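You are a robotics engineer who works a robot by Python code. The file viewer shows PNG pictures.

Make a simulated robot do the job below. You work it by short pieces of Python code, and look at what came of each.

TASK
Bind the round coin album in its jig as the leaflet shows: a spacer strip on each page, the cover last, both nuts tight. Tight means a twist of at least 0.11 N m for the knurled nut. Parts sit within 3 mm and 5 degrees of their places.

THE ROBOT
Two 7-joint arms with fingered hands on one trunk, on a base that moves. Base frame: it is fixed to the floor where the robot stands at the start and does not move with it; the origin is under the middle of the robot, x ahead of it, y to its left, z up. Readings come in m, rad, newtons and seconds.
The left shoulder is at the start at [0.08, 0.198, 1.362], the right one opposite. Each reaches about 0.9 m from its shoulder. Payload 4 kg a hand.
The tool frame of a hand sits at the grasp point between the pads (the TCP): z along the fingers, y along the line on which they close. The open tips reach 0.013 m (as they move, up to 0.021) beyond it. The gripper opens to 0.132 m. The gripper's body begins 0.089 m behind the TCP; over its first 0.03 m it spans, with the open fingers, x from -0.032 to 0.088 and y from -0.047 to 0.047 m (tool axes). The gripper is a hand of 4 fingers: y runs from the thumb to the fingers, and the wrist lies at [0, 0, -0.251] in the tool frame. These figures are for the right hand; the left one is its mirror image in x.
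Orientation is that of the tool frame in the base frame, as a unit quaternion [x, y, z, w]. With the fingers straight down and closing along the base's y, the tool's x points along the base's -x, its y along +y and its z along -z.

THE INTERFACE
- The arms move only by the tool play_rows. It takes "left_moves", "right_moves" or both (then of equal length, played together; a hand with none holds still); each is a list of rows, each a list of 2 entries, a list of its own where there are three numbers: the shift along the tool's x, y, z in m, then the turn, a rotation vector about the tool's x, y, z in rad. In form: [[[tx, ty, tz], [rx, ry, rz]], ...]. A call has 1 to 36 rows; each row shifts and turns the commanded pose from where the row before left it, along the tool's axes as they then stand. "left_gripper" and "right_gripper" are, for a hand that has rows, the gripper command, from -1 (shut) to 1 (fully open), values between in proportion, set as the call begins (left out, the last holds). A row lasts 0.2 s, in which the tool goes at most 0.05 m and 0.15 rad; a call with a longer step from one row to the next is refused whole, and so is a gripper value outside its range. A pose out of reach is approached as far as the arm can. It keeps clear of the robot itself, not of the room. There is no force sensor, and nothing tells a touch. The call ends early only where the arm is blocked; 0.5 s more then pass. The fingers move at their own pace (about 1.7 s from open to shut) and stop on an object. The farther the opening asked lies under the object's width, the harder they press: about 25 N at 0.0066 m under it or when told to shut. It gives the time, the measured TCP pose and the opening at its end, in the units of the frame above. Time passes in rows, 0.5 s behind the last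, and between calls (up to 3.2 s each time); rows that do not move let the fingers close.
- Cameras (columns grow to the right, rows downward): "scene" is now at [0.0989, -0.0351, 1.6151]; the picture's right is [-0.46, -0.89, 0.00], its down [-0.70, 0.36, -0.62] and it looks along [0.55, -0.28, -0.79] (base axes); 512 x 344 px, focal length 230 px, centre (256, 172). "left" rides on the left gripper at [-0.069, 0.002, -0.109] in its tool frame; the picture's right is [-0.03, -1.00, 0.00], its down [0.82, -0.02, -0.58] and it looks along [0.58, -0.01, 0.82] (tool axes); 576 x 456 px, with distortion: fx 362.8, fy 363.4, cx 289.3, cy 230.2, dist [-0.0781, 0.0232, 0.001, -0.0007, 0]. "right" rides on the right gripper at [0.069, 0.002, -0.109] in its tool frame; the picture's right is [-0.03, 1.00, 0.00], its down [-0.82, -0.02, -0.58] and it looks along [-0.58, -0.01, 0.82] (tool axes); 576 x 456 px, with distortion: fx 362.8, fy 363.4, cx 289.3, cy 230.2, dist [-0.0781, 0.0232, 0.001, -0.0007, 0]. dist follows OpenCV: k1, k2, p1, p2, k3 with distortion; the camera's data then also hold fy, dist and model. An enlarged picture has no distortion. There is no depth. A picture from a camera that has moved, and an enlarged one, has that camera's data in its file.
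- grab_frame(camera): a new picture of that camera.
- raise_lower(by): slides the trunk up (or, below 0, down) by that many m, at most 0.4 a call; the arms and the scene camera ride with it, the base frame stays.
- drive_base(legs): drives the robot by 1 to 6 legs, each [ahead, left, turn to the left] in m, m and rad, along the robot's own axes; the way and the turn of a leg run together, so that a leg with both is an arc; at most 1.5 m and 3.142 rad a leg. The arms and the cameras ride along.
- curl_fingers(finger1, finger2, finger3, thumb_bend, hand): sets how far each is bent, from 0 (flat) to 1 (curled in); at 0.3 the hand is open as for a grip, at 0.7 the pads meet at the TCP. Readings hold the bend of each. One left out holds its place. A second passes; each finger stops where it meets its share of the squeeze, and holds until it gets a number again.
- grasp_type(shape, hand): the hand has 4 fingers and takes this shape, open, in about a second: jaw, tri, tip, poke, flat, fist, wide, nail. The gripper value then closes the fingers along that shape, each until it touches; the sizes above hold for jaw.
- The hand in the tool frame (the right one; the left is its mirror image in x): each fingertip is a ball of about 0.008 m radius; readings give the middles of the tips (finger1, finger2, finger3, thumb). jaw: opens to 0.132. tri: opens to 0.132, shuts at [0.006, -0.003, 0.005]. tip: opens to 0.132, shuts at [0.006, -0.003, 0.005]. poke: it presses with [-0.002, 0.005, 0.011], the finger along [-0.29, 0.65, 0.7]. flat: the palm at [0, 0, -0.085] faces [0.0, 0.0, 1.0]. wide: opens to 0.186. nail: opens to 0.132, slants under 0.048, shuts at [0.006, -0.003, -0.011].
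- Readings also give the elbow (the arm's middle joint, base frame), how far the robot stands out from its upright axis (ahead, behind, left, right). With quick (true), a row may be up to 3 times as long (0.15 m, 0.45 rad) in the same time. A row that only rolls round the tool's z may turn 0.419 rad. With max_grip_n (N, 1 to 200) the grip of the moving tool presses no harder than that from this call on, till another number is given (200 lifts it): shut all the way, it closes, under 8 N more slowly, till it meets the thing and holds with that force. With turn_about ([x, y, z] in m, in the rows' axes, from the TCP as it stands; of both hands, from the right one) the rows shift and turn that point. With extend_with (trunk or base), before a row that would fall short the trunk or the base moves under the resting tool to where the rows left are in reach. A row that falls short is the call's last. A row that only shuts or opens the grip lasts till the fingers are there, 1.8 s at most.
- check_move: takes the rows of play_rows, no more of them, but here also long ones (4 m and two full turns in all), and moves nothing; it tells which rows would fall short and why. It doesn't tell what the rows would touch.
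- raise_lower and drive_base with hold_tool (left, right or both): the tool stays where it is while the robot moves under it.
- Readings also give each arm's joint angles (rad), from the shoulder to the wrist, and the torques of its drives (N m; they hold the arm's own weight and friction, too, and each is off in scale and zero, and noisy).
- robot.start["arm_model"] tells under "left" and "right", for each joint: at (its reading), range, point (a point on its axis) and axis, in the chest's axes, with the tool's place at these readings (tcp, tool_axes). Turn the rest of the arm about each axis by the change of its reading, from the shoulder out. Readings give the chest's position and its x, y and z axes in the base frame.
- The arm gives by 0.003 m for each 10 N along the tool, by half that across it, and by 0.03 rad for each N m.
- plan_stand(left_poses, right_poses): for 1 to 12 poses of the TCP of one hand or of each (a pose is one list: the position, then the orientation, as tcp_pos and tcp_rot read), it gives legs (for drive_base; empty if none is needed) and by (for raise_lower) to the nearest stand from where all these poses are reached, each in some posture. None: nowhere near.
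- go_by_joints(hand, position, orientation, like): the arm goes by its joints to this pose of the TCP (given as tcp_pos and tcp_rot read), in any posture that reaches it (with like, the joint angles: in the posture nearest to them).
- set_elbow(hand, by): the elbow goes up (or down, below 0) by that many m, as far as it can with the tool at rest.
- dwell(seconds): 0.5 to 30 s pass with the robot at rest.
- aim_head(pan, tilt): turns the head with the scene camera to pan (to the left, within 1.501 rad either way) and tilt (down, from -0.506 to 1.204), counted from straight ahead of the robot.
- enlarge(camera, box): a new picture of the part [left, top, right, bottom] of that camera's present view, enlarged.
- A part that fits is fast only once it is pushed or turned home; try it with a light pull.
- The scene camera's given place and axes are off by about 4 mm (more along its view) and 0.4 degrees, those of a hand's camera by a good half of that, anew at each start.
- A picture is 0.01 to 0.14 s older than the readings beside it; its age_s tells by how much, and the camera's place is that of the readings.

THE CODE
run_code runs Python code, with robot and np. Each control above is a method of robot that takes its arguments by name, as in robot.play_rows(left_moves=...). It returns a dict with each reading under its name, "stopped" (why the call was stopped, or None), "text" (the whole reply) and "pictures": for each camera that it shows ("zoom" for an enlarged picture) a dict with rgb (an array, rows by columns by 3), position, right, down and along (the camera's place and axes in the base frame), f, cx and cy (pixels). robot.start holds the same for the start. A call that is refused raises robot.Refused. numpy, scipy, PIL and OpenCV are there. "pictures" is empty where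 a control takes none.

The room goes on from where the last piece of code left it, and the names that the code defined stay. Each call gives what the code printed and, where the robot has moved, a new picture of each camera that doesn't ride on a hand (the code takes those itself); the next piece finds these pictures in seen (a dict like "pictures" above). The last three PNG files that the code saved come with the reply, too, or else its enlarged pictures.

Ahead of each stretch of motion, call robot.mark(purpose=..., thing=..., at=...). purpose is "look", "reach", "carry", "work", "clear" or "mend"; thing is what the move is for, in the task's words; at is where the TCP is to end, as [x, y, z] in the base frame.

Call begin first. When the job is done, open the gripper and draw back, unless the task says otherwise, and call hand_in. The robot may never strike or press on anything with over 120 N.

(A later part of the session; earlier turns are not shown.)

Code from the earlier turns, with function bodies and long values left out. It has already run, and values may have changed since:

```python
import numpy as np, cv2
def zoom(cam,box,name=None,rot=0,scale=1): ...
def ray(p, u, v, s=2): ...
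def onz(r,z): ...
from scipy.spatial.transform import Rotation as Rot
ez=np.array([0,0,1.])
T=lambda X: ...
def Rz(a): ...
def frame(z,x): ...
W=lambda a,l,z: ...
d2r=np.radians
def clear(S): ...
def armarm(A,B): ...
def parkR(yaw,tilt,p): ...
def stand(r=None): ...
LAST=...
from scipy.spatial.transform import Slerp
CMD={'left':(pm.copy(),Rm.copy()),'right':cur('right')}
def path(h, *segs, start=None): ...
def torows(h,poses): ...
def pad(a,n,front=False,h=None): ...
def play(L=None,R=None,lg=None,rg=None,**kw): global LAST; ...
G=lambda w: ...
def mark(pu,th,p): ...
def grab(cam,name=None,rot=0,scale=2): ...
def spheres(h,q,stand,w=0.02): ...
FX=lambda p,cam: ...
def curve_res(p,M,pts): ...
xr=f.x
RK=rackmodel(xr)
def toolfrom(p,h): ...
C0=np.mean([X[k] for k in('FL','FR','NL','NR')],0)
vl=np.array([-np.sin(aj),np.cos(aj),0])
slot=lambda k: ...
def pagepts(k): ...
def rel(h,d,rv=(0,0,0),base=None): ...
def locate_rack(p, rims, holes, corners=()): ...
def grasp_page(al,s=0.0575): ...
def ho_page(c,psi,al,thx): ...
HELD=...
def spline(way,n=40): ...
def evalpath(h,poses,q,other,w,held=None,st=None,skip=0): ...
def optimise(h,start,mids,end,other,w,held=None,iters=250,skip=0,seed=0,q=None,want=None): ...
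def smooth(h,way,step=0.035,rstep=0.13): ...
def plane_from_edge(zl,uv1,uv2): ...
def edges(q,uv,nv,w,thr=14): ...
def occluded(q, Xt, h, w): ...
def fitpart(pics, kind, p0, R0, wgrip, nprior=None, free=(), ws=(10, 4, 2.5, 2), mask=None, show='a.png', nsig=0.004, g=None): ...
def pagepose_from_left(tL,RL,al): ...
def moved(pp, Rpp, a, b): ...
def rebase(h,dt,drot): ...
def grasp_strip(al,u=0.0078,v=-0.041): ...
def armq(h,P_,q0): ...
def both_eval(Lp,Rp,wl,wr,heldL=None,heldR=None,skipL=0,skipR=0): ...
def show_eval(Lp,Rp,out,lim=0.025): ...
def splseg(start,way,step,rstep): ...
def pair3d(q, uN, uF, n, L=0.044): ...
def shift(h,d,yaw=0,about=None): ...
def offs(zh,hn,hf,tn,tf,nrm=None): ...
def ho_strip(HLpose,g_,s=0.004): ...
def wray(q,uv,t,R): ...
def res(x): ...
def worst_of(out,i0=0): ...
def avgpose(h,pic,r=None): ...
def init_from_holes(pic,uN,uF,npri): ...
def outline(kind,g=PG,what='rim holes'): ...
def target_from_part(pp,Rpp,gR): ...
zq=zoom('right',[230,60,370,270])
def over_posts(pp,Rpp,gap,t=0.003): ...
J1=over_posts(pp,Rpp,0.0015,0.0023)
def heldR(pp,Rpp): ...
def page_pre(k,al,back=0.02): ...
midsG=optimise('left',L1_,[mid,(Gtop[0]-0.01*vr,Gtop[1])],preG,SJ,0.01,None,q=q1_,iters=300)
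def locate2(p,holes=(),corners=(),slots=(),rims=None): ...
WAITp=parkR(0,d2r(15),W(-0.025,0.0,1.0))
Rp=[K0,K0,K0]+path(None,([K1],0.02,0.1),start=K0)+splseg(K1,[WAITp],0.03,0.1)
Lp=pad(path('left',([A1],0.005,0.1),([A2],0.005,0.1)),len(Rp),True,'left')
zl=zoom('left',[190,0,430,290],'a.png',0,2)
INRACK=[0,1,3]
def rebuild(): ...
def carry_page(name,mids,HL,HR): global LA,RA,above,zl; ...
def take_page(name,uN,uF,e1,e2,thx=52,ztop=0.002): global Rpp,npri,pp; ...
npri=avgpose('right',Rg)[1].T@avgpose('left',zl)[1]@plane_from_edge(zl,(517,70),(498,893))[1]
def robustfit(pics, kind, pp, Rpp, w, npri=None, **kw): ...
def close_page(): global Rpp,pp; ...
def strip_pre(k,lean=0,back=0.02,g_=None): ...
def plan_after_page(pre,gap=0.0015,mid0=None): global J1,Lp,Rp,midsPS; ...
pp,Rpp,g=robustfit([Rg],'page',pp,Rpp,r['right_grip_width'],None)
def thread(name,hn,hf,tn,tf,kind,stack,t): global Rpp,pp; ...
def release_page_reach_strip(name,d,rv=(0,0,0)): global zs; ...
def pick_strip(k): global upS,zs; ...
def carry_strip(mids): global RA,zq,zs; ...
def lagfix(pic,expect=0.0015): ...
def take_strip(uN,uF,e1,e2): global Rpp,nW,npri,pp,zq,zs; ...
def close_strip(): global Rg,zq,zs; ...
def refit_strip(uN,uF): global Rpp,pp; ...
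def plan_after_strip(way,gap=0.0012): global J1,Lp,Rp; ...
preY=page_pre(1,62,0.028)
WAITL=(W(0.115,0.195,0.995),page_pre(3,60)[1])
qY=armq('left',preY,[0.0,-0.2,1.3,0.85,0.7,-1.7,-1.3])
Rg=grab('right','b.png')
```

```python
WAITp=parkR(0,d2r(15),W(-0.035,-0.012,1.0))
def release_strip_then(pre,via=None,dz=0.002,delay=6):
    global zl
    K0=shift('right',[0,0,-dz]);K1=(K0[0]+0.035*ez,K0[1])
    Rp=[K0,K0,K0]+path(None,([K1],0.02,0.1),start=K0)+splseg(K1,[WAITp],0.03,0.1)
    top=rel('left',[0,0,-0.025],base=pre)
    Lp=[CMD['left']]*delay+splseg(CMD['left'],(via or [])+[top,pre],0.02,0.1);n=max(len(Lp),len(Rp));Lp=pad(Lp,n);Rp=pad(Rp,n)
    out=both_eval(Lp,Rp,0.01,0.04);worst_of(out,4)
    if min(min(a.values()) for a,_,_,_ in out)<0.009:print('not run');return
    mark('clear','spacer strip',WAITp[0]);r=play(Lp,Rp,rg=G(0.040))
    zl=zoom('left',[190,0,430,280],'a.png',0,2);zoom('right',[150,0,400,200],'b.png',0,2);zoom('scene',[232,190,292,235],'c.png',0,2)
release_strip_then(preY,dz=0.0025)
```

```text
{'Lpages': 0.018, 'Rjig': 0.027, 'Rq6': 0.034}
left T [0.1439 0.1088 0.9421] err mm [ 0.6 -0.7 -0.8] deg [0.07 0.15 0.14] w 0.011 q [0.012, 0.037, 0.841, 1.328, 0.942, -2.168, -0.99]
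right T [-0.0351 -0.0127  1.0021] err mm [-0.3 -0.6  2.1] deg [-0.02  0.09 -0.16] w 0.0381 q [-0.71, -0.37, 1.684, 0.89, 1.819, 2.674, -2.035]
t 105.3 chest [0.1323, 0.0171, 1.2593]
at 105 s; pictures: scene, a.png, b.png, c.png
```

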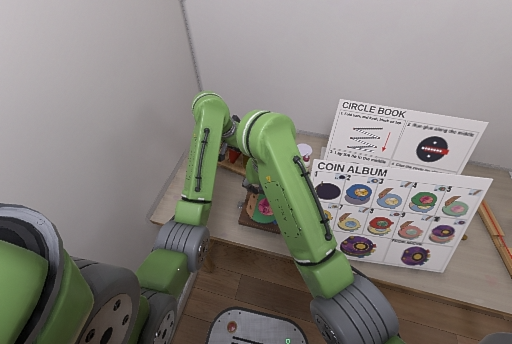

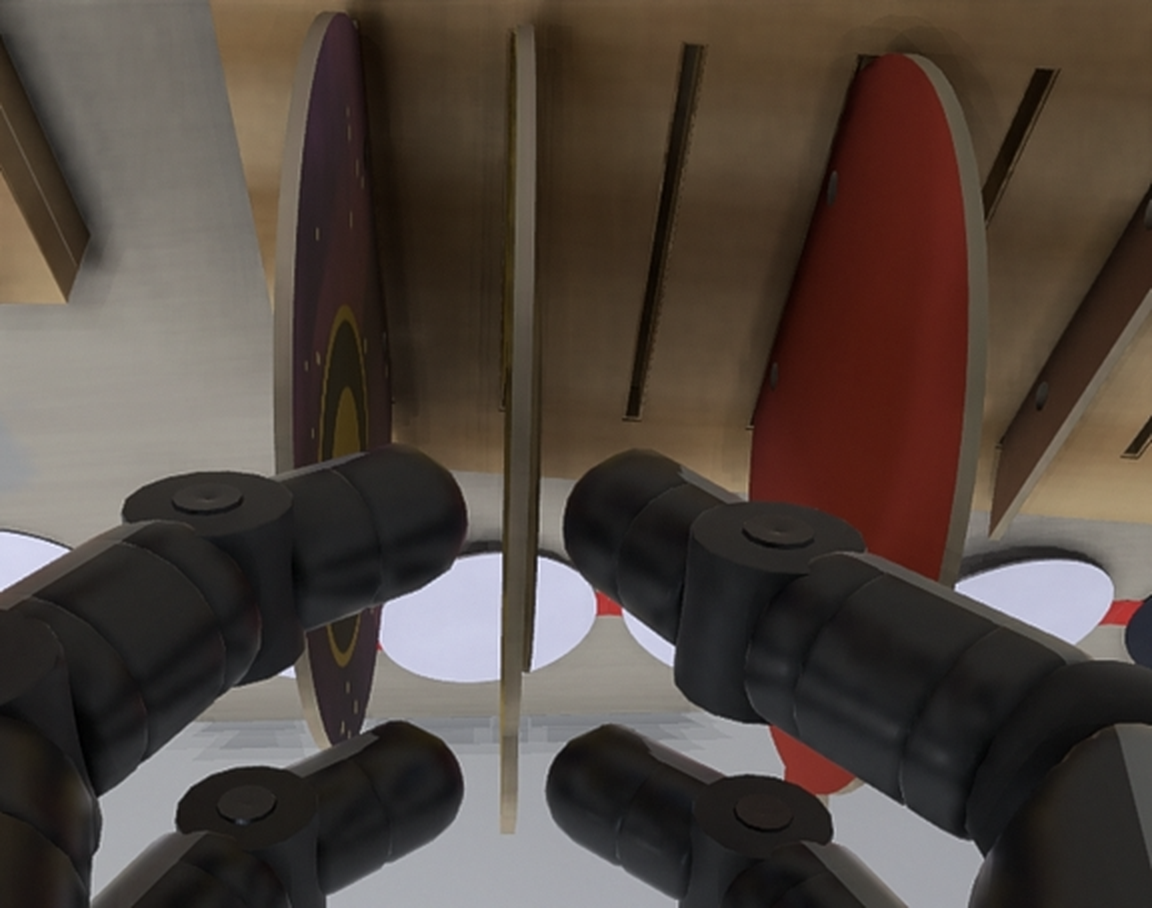

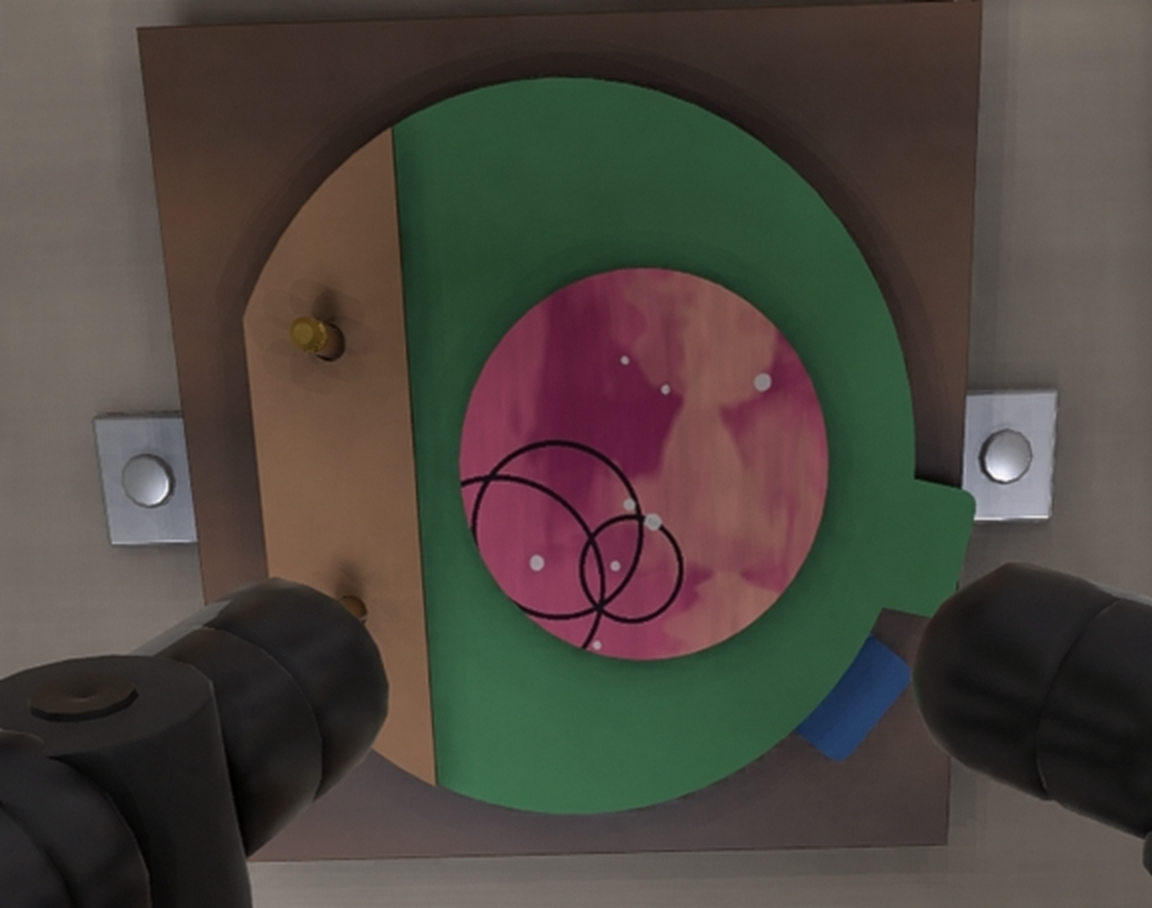

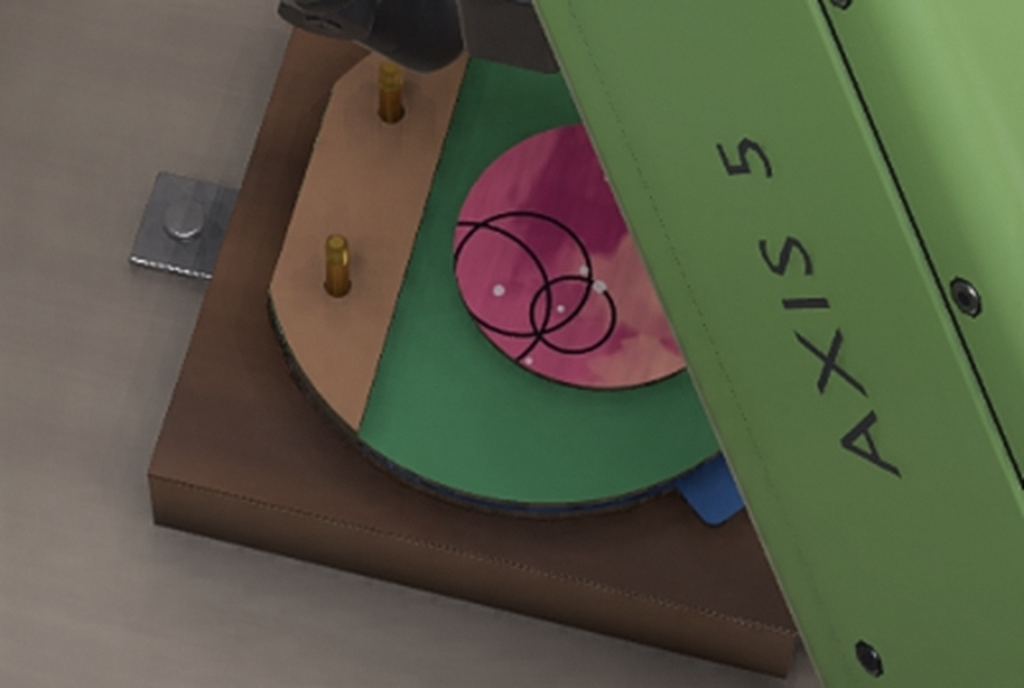

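```python
t,R,F=locate2(zl,holes=[(3,-1,-1,(832,189)),(3,1,-1,(774,377)),(5,1,-1,(1042,396))],corners=[(5,1,(996,538))],slots=[(2,-1,(695,44)),(2,1,(632,420)),(4,-1,(1047,69)),(6,1,(1130,457))],
  rims={1:[(524,35),(525,150),(523,350),(519,520),(510,720)],0:[(310,55),(290,170),(283,350),(286,450),(310,700)],3:[(935,70),(968,170),(979,330),(965,480)]})
def page_in_tool(k,t,R,F):
    cb=R.T@(F[k][0]+xr[6]*F[k][1][:,0]-t);nb=R.T@F[k][1][:,2];y=cb[1]+nb[2]*0.057/nb[1];print('centre',cb,'normal',nb,'y at rim',y);return cb,nb,y
cb,nb,y=page_in_tool(1,t,R,F)
zc=zoom('scene',[244,192,264,214],'a.png',0,2);print({k:v for k,v in zc.items() if k in('f','cx','cy')})
```

```text
corr [ 0.3 -0.2  0.6  0.7 -0.4 -0.7] lean change {1: np.float64(-0.0), 0: np.float64(-0.5), 3: np.float64(-0.4)} rms 0.7
centre [-0.0016 -0.0008  0.0855] normal [ 0.0007 -1.      0.0024] y at rim -0.0009103961268086598
{'f': 3598.3, 'cx': 287.3, 'cy': -312.7}
at 105 s; pictures: a.png
```

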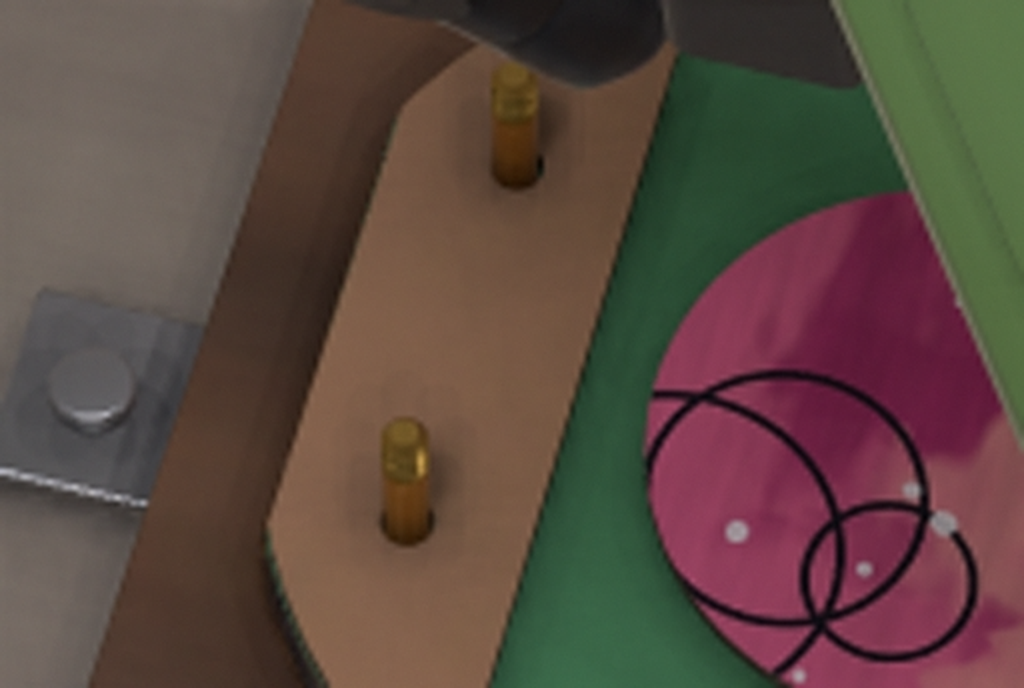

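```python
zc_=FX(zc,'scene')
for tip,base in(((405,432),(407,521)),((513,76),(517,165))):
    P=onz(ray(zc_,*tip),0.853);o,d=ray(zc_,*base);s=((P-o)[:2]@d[:2])/(d[:2]@d[:2]);print('free post',0.853-(o+s*d)[2])
def reach_page(name,cb,y,zc_=0.0577):
    global zl
    A1=rel('left',[cb[0],y,0.008]);A2=rel('left',[0,0,cb[2]-zc_-0.008],base=A1)
    mark('reach',name,A2[0]);r=play(path('left',([A1],0.008,0.1),([A2],0.005,0.1)),lg=G(0.0065))
    zl=zoom('left',[190,0,430,290],'a.png',0,2)
reach_page('yellow page',cb,y)
```

```text
free post 0.01939246988253518
free post 0.018509965885360025
left T [0.1535 0.1056 0.9173] err mm [-0.9 -0.2 -0.4] deg [0.03 0.02 0.12] w 0.0059 q [0.007, 0.063, 0.77, 1.309, 0.878, -2.065, -1.056]
t 106.9 chest [0.1319, 0.017, 1.2593]
at 107 s; pictures: scene, a.png
```

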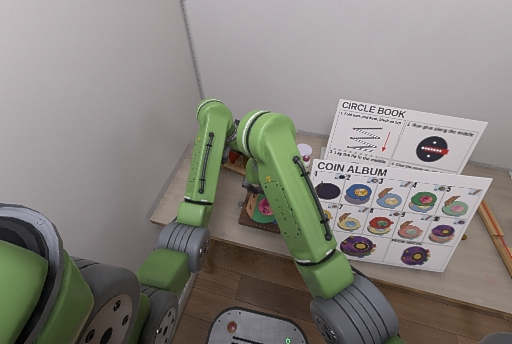

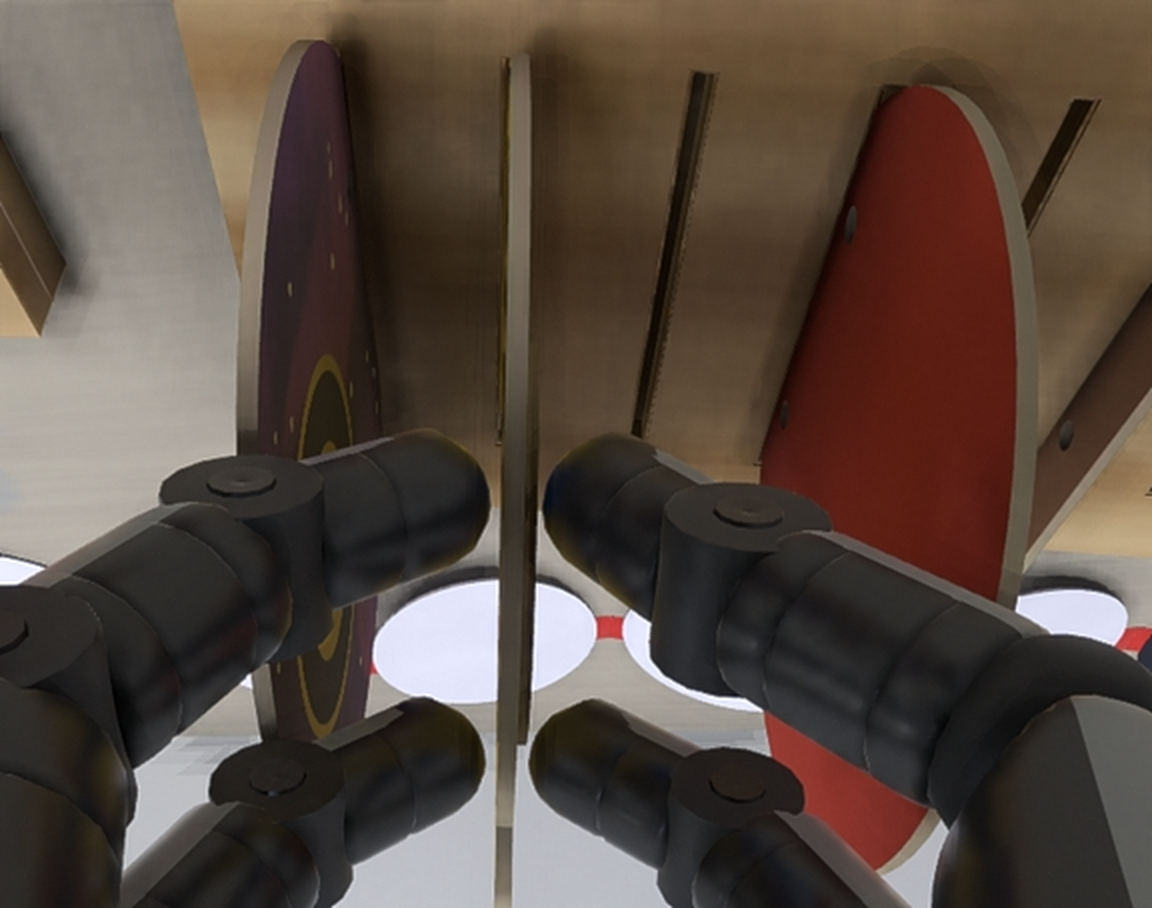

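```python
def pick_page(name,k):
    global zl
    mark('reach',name,CMD['left'][0]);r=play([CMD['left']],lg=-1);print(r['left_fingertips'])
    up=RK[k][1][:,0];A4=(CMD['left'][0]+0.028*up,CMD['left'][1]);mark('carry',name,A4[0])
    r=play(path('left',([A4],0.008,0.1)));zl=zoom('left',[190,0,430,310],'a.png',0,2)
    INRACK.remove(k);rebuild()
pick_page('yellow page',1)
HL,HR=ho_page(W(0.02,0.11,0.93),d2r(20),d2r(62),d2r(52))
SRp=spheres('right',LAST['right_joint angles'],stand(),0.04)
sl=Slerp([0,1],Rot.from_matrix([CMD['left'][1],HL[1]]))
m1=(W(0.14,0.115,1.01),sl(0.08).as_matrix());m2=(W(0.03,0.165,1.035),sl(0.5).as_matrix())
mY=optimise('left',CMD['left'],[m1,m2],HL,SRp,0.002,HELD['page'],skip=1,iters=500);print([T(m[0]) for m in mY])
```

```text
left T [0.1533 0.1055 0.9171] err mm [-1.1 -0.2 -0.6] deg [0.05 0.01 0.01] w 0.0 q [0.007, 0.063, 0.77, 1.309, 0.878, -2.065, -1.058]
t 107.9 chest [0.132, 0.017, 1.2593]
[[-0.0179, 0.0056, 0.0037], [0.0183, 0.0067, 0.0046], [0.0183, -0.0057, 0.0044], [-0.0179, -0.0051, 0.0043]]
left T [0.1537 0.107  0.9453] err mm [-1.3 -0.5 -0.3] deg [ 0.13 -0.13  0.05] w 0.0 q [0.009, 0.063, 0.841, 1.281, 0.915, -2.128, -1.016]
t 109.0 chest [0.1324, 0.0167, 1.2645]
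412 cost 0.0076 rows 12.7 {'hpages': 0.026, 'hrack': 0.038, 'arms': 0.033, 'col': 0.021}
[array([0.1422, 0.1092, 0.9987]), array([-0.001 ,  0.1832,  1.0695])]
at 109 s; pictures: scene, a.png
```

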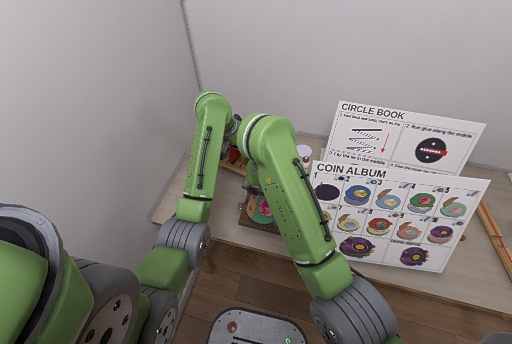

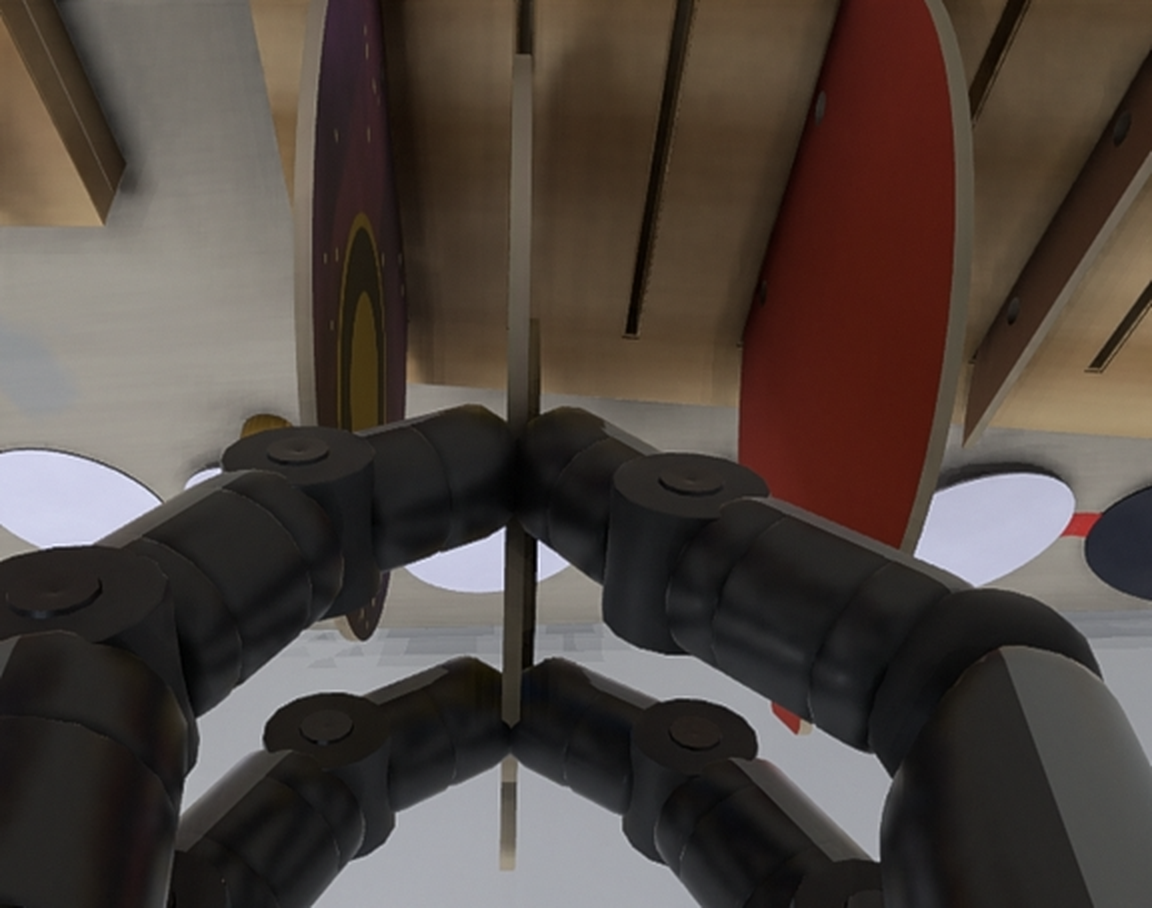

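```python
carry_page('yellow page',mY,HL,HR)
zl=zoom('left',[190,0,430,310],'a.png',0,2)
```

```text
{'Lhpages': 0.026, 'Lhrack': 0.039, 'Larms': 0.031, 'Lcol': 0.021, 'Rq6': 0.031}
left T [-0.035   0.0872  0.9303] err mm [-1.9 -2.7  0.3] deg [ 0.4  -0.17  0.2 ] w 0.0 q [-0.815, -0.672, 0.291, 1.948, -1.204, -1.318, -1.203]
t 112.6 chest [0.13, 0.0173, 1.2676]
right T [0.0195 0.1082 0.9705] err mm [-1.1 -1.6  3.5] deg [ 0.01  0.11 -0.18] w 0.1313 q [-0.721, 0.506, 1.0, 0.433, 2.142, 2.522, -1.972]
t 114.9 chest [0.1305, 0.0175, 1.2676]
at 115 s; pictures: scene, b.png, a.png
```

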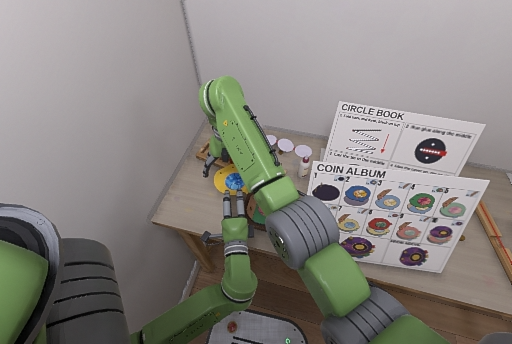

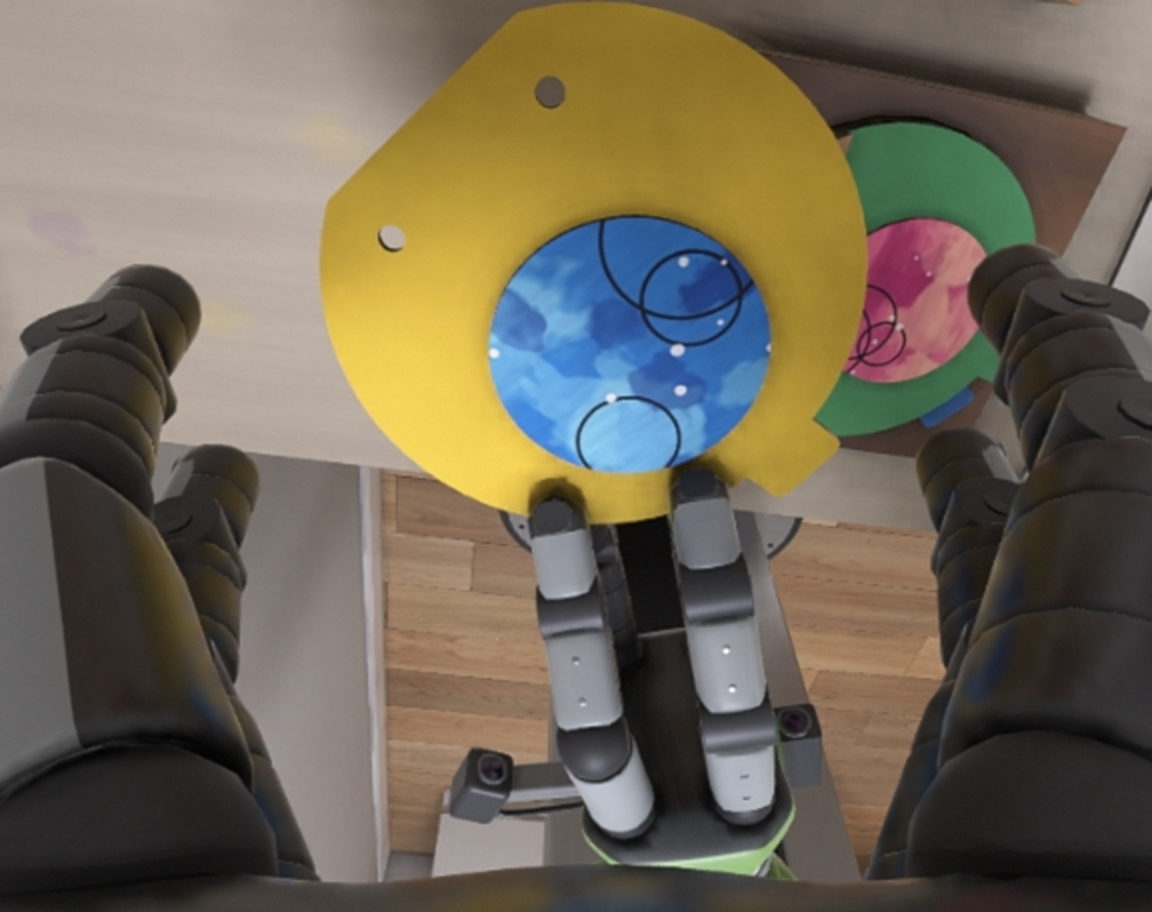

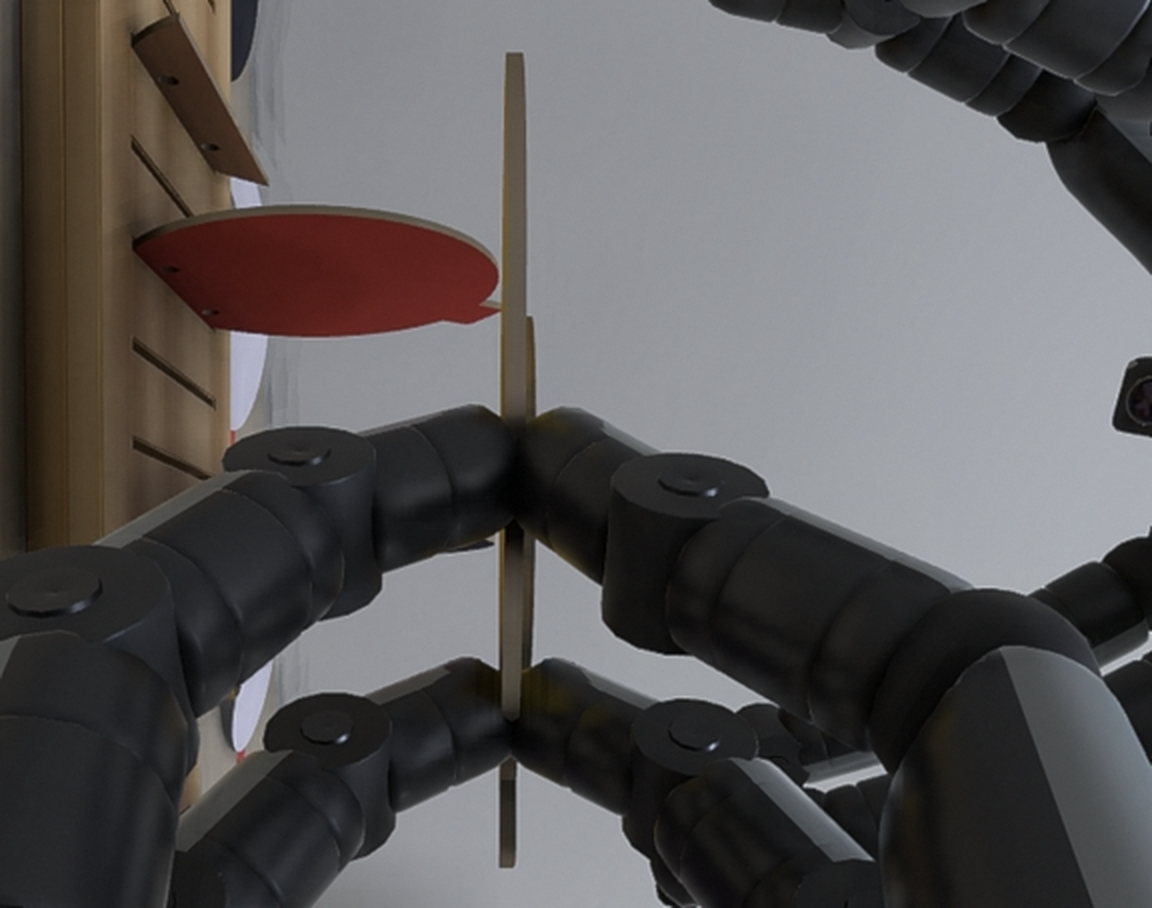

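```python
def take_page(name,uN,uF,e1,e2,thx=52,ztop=0.0015):
    global pp,Rpp,npri
    o,n=plane_from_edge(zl,e1,e2);RL=avgpose('left',zl)[1];npri=avgpose('right',RA)[1].T@RL@n
    p0,R0p=init_from_holes(RA,uN,uF,npri)
    pp,Rpp,g=robustfit([RA],'page',p0,R0p,0.132,npri,nsig=0.008);c=pp+0.04*Rpp[:,0];print('centre',c,'n',Rpp[:,2],npri)
    if abs(c[0])>0.012 or abs(c[1])>0.012 or abs(c[2]-0.036)>0.008:return False
    nW=avgpose('right',RA)[1]@Rpp[:,2]
    gR=(np.array([0.04,0,ztop]),frame(-ez,np.array([-np.sin(d2r(thx)),np.cos(d2r(thx)),0])))
    s0=CMD['right'];Bn=target_from_part(pp,Rpp,gR);B2=(Bn[0]-lagfix(RA,0.0025)*ez,Bn[1]);B1=rel('right',[0,0,-0.024],base=B2)
    mark('reach',name,B2[0]);r=play(None,path('right',([B1],0.010,0.1),([B2],0.009,0.1)))
    Rg=grab('right');pp,Rpp=moved(pp,Rpp,s0,Bn);npri=avgpose('right',Rg)[1].T@nW
    pp,Rpp,g=robustfit([Rg],'page',pp,Rpp,0.132,npri,nsig=0.008);c=pp+0.04*Rpp[:,0];print('centre',c,'n',Rpp[:,2])
    if np.abs(c[:2]).max()>0.003 or not -0.002<c[2]<0.004:return False
    close_page();return True
take_page('yellow page',(392,237),(550,92),(515,55),(507,866))
```

```text
fit n [142] med res 0.31 inliers 0.97 {}
centre [-0.0001  0.0023  0.0399] n [ 0.0141 -0.0088 -0.9999] [-0.0041 -0.0115 -0.9999]
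right T [0.0196 0.1067 0.9304] err mm [-1.  -0.7  1.2] deg [ 0.21  0.05 -0.2 ] w 0.1313 q [-0.717, 0.489, 0.899, 0.494, 2.213, 2.433, -1.913]
t 116.3 chest [0.1317, 0.0183, 1.2673]
fit n [148] med res 0.31 inliers 0.95 {}
centre [-0.0002  0.0008  0.0009] n [-0.0014 -0.0009 -1.    ]
right T [0.0197 0.1065 0.9304] err mm [-1.  -1.   1.2] deg [ 0.33  0.04 -0.2 ] w 0.1097 q [-0.716, 0.487, 0.901, 0.496, 2.215, 2.431, -1.913]
t 118.0 chest [0.1316, 0.0183, 1.2673]
[[0.0181, 0.0622, 0.0049], [-0.0177, 0.0624, 0.0057], [-0.0177, -0.0619, 0.0042], [0.019, -0.062, 0.0057]]
fit n [122] med res 0.38 inliers 0.94 {}
[ 0.0313 -0.0247 -0.0007] centre [-0.0002 -0.     -0.0005] n [-0.0078 -0.0043 -1.    ]
at 118 s; pictures: scene, a.png, b.png
```

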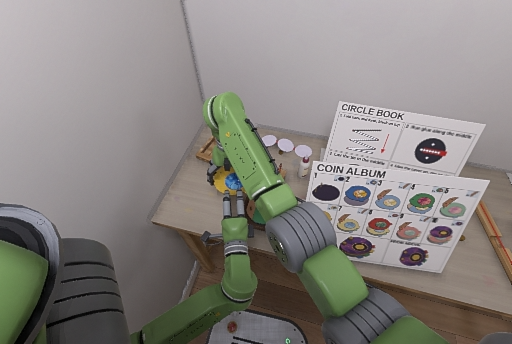

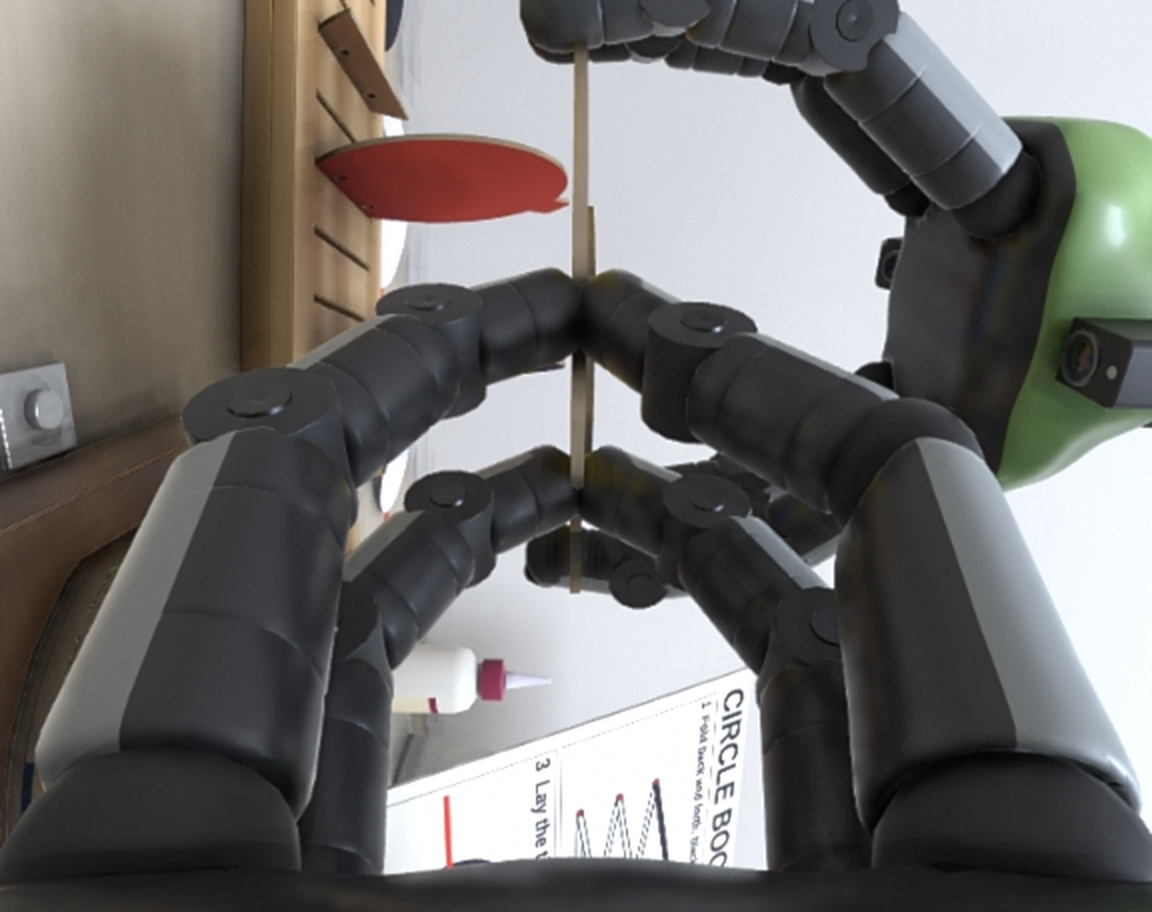

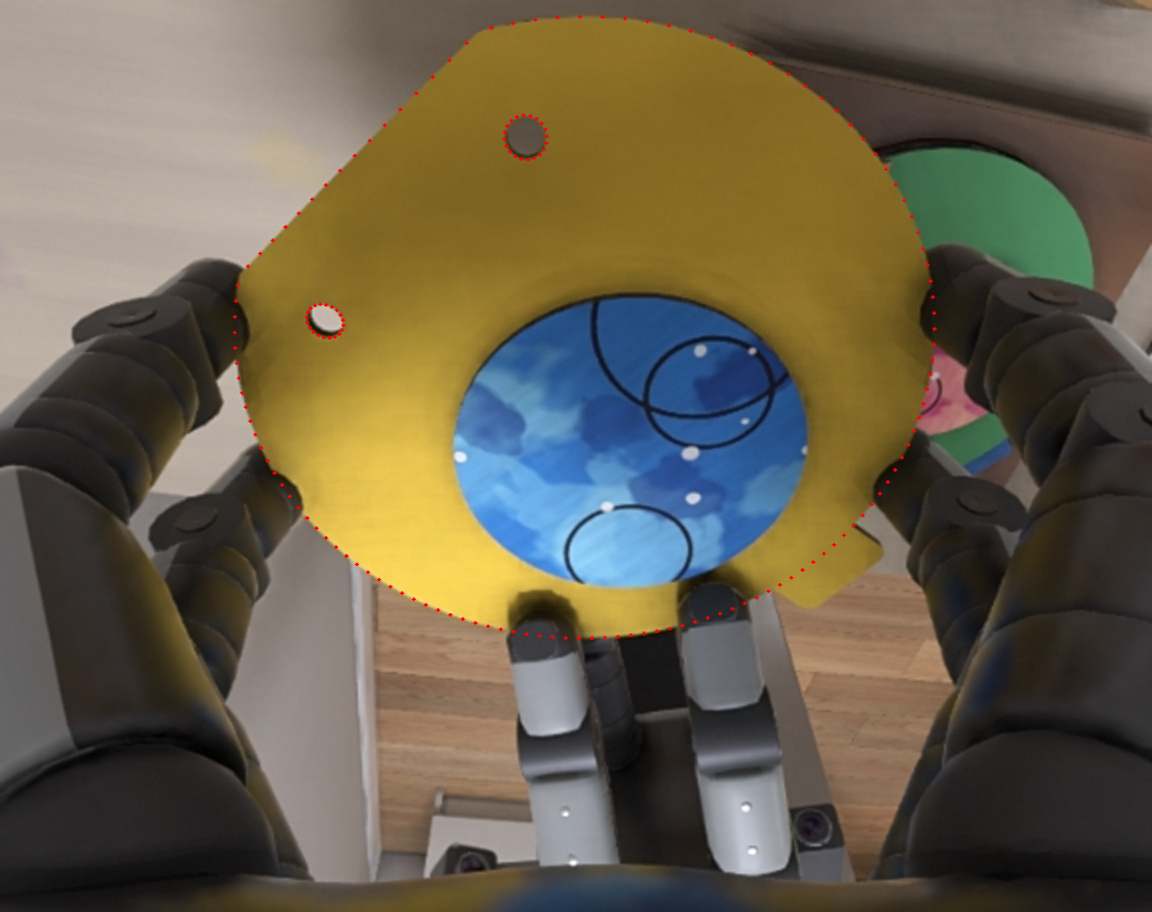

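```python
pre8=strip_pre(8,lean=5)
plan_after_page(pre8,gap=0.001,mid0=midsPS[0])
```

```text
[-0.583  -0.0603  1.2689  0.5889  2.3217  2.2723 -2.6691]
199 cost 0.0233 rows 11.3 {'wall': 0.014, 'rack': 0.043, 'arms': 0.034, 'col': 0.027}
{'Lwall': 0.014, 'Ltable': 0.04, 'Lrack': 0.01, 'Larms': 0.021, 'Lcol': 0.027, 'Rjig': 0.015, 'Rcoin': 0.033, 'Rhjig': 0.011}
24 every row is in reach
at 118 s; pictures: scene
```

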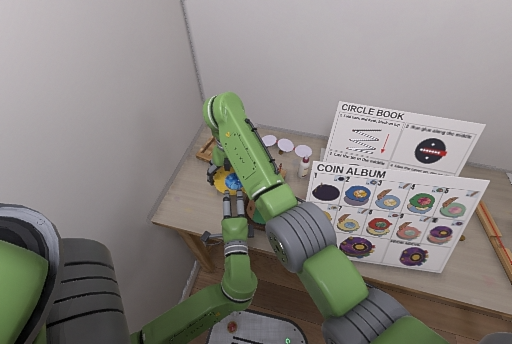

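```python
q8=armq('left',pre8,[0.3,0.45,0.6,0.7,0.7,-1.9,-1.5]);S=spheres('left',q8,stand(),0.01);dl=0.36-((S[:,:3]-C0)@vl+S[:,3]);print('arm',dl[:30].min(),'palm',dl[30:37].min(),'fingers',dl[37:].min())
if dl[:30].min()>0.018:
    mark('carry','yellow page',J1[0])
    r=play(Lp,Rp,lg=G(0.010))
    Rg=grab('right');pp,Rpp,g=robustfit([Rg],'page',pp,Rpp,r['right_grip_width'],None);print(pp,Rpp[:,2])
    zh=zoom('right',[140,40,290,180],'c.png',0,2);zs=zoom('left',[185,125,405,350],'a.png',0,2)
```

```text
arm 0.027764301577189288 palm 0.02515875466158768 fingers 0.015843285906315507
left T [0.1586 0.2956 0.8567] err mm [ 0.6  1.3 -0.1] deg [-0.21  0.27  0.11] w 0.01 q [0.255, 0.412, 0.555, 0.909, 0.691, -2.061, -1.393]
right T [0.0012 0.0001 0.8584] err mm [ 1.1 -0.9  1.9] deg [-0.05  0.18 -0.38] w 0.1091 q [-0.581, -0.059, 1.274, 0.588, 2.314, 2.281, -2.669]
t 123.9 chest [0.1324, 0.0175, 1.2676]
fit n [131] med res 0.39 inliers 0.79 {}
[ 0.0314 -0.0247 -0.0002] [ 0.0085 -0.0078 -0.9999]
at 124 s; pictures: scene, b.png, c.png, a.png
```

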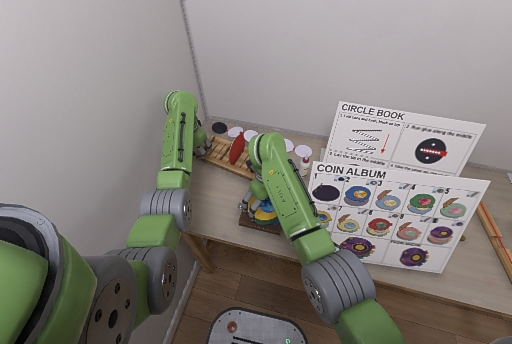

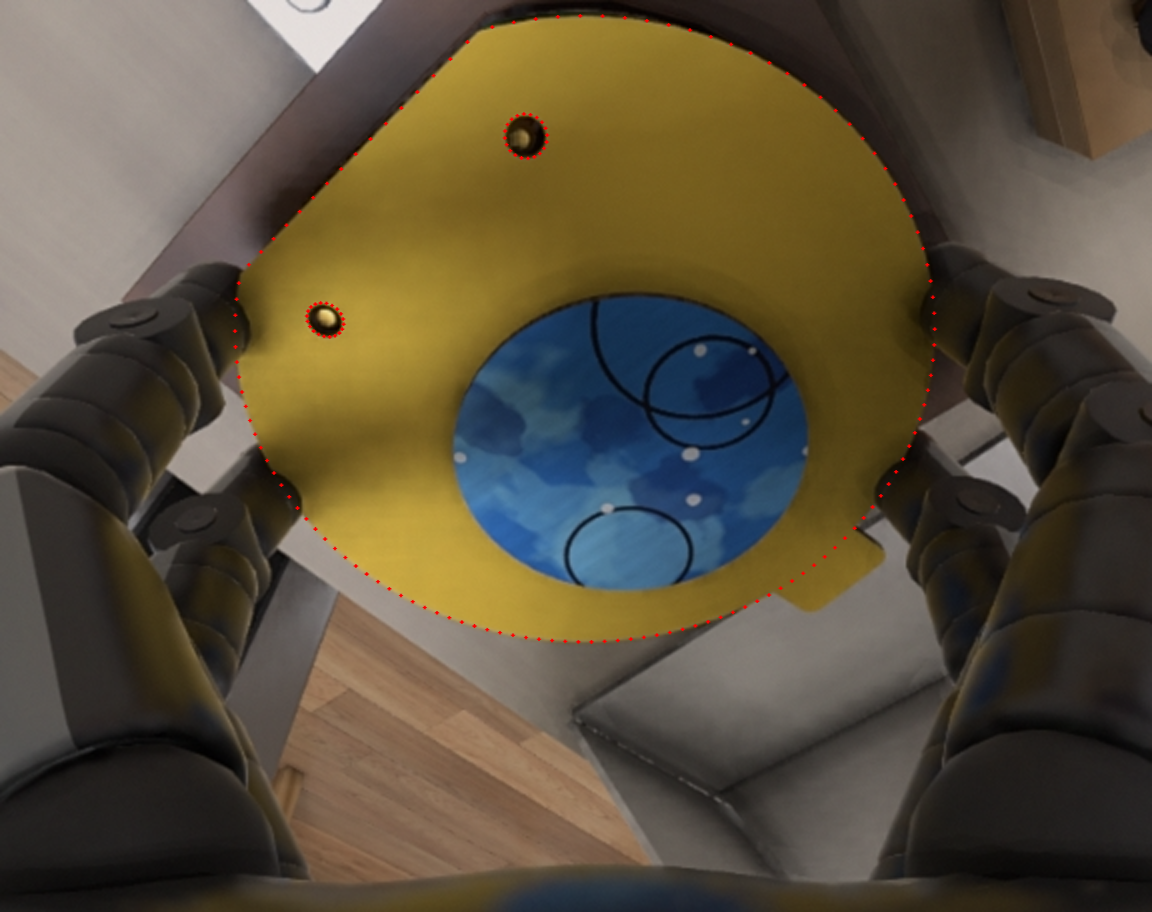

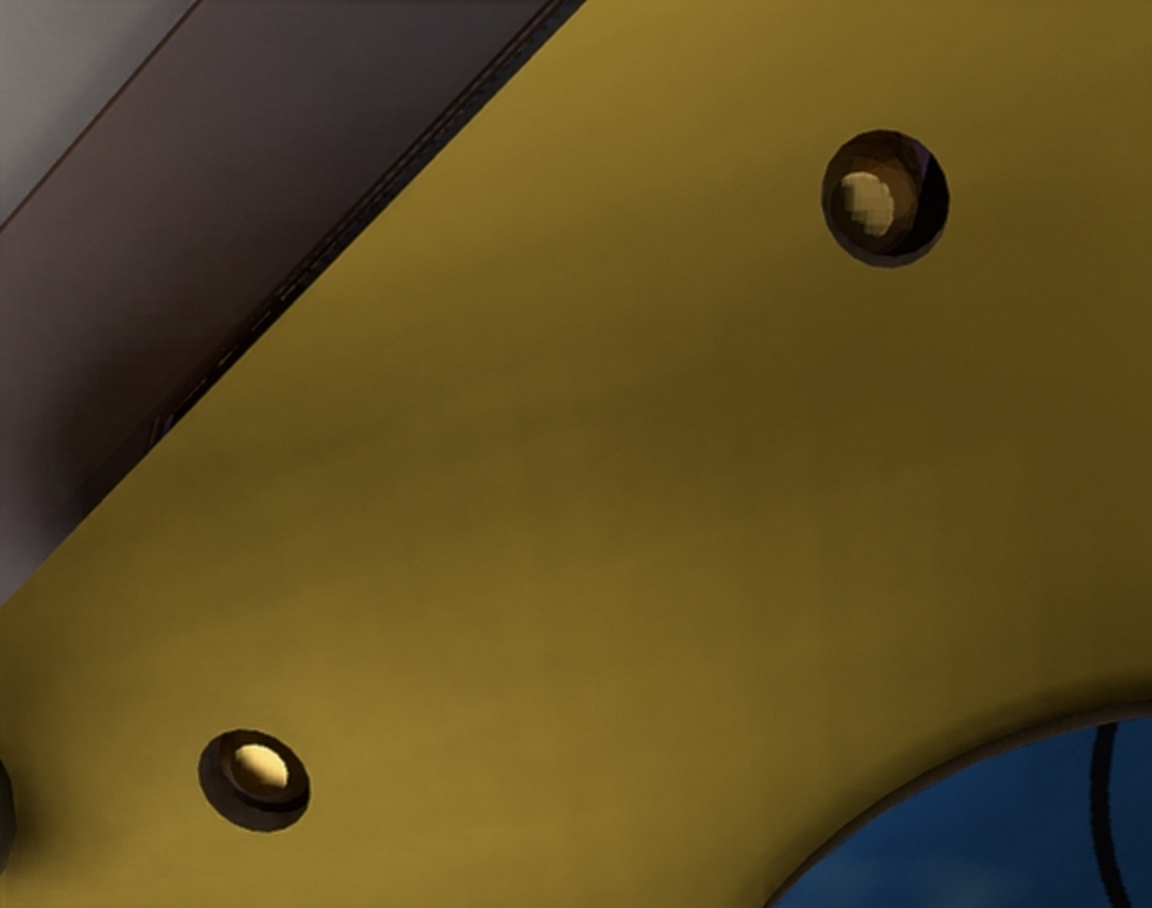

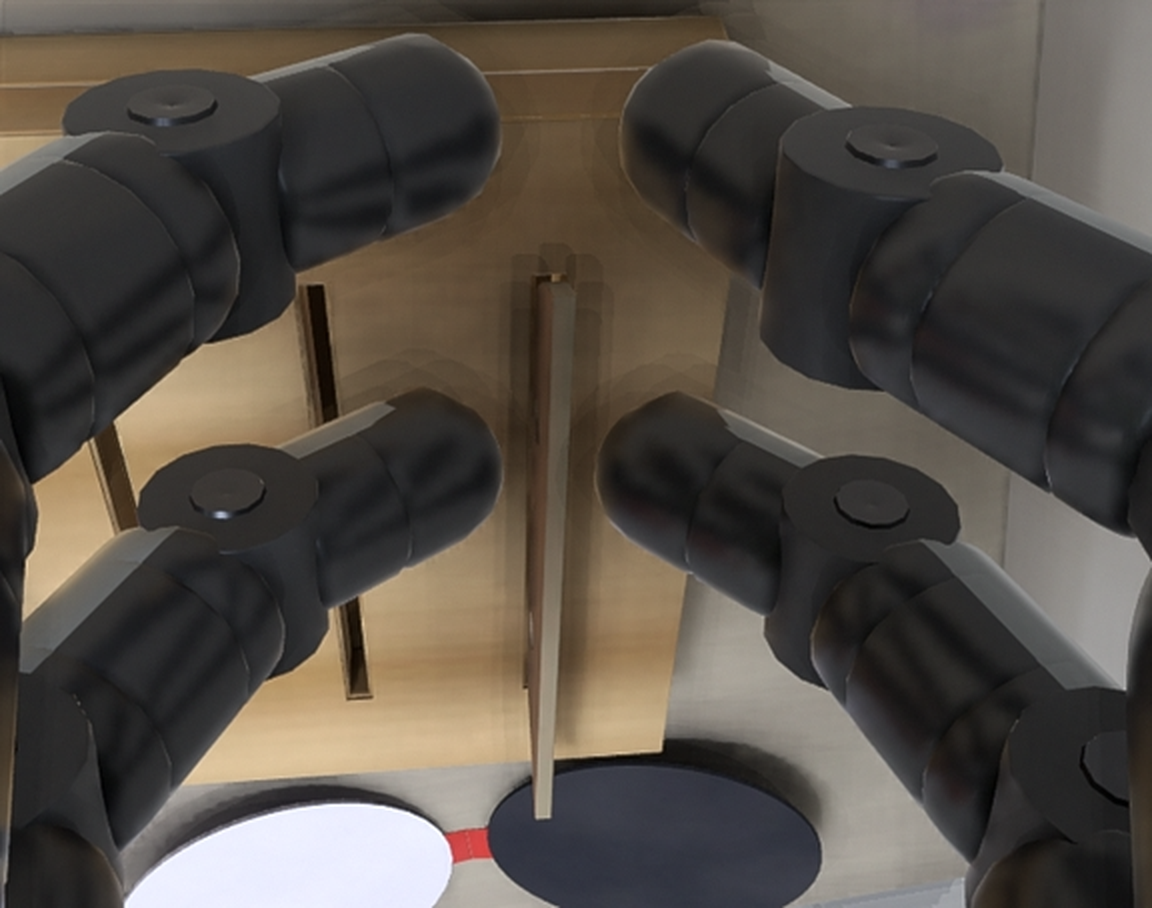

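```python
thread('yellow page',(254,780),(886,198),(261,767),(863,204),'page',0.009,0.0025)
```

```text
holes [ 0.0179 -0.0419 -0.0007] [ 0.045  -0.0073 -0.0011] 
offset mm [-1.8394  0.3479 -4.634 ] [-1.7593  0.5778 -4.634 ] yaw deg 0.32
gap 0.0021
down 0.016
right T [-0.0019 -0.0003  0.846 ] err mm [-0.4 -0.7  5.5] deg [ 0.05 -0.15 -0.22] w 0.0981 q [-0.583, -0.063, 1.243, 0.606, 2.34, 2.243, -2.651]
t 125.6 chest [0.1315, 0.0172, 1.2676]
fit n [45] med res 0.48 inliers 0.89 {}
[ 0.0319 -0.0241 -0.0006] [-0.0097 -0.0324 -0.9994]
at 126 s; pictures: scene, b.png, c.png
```

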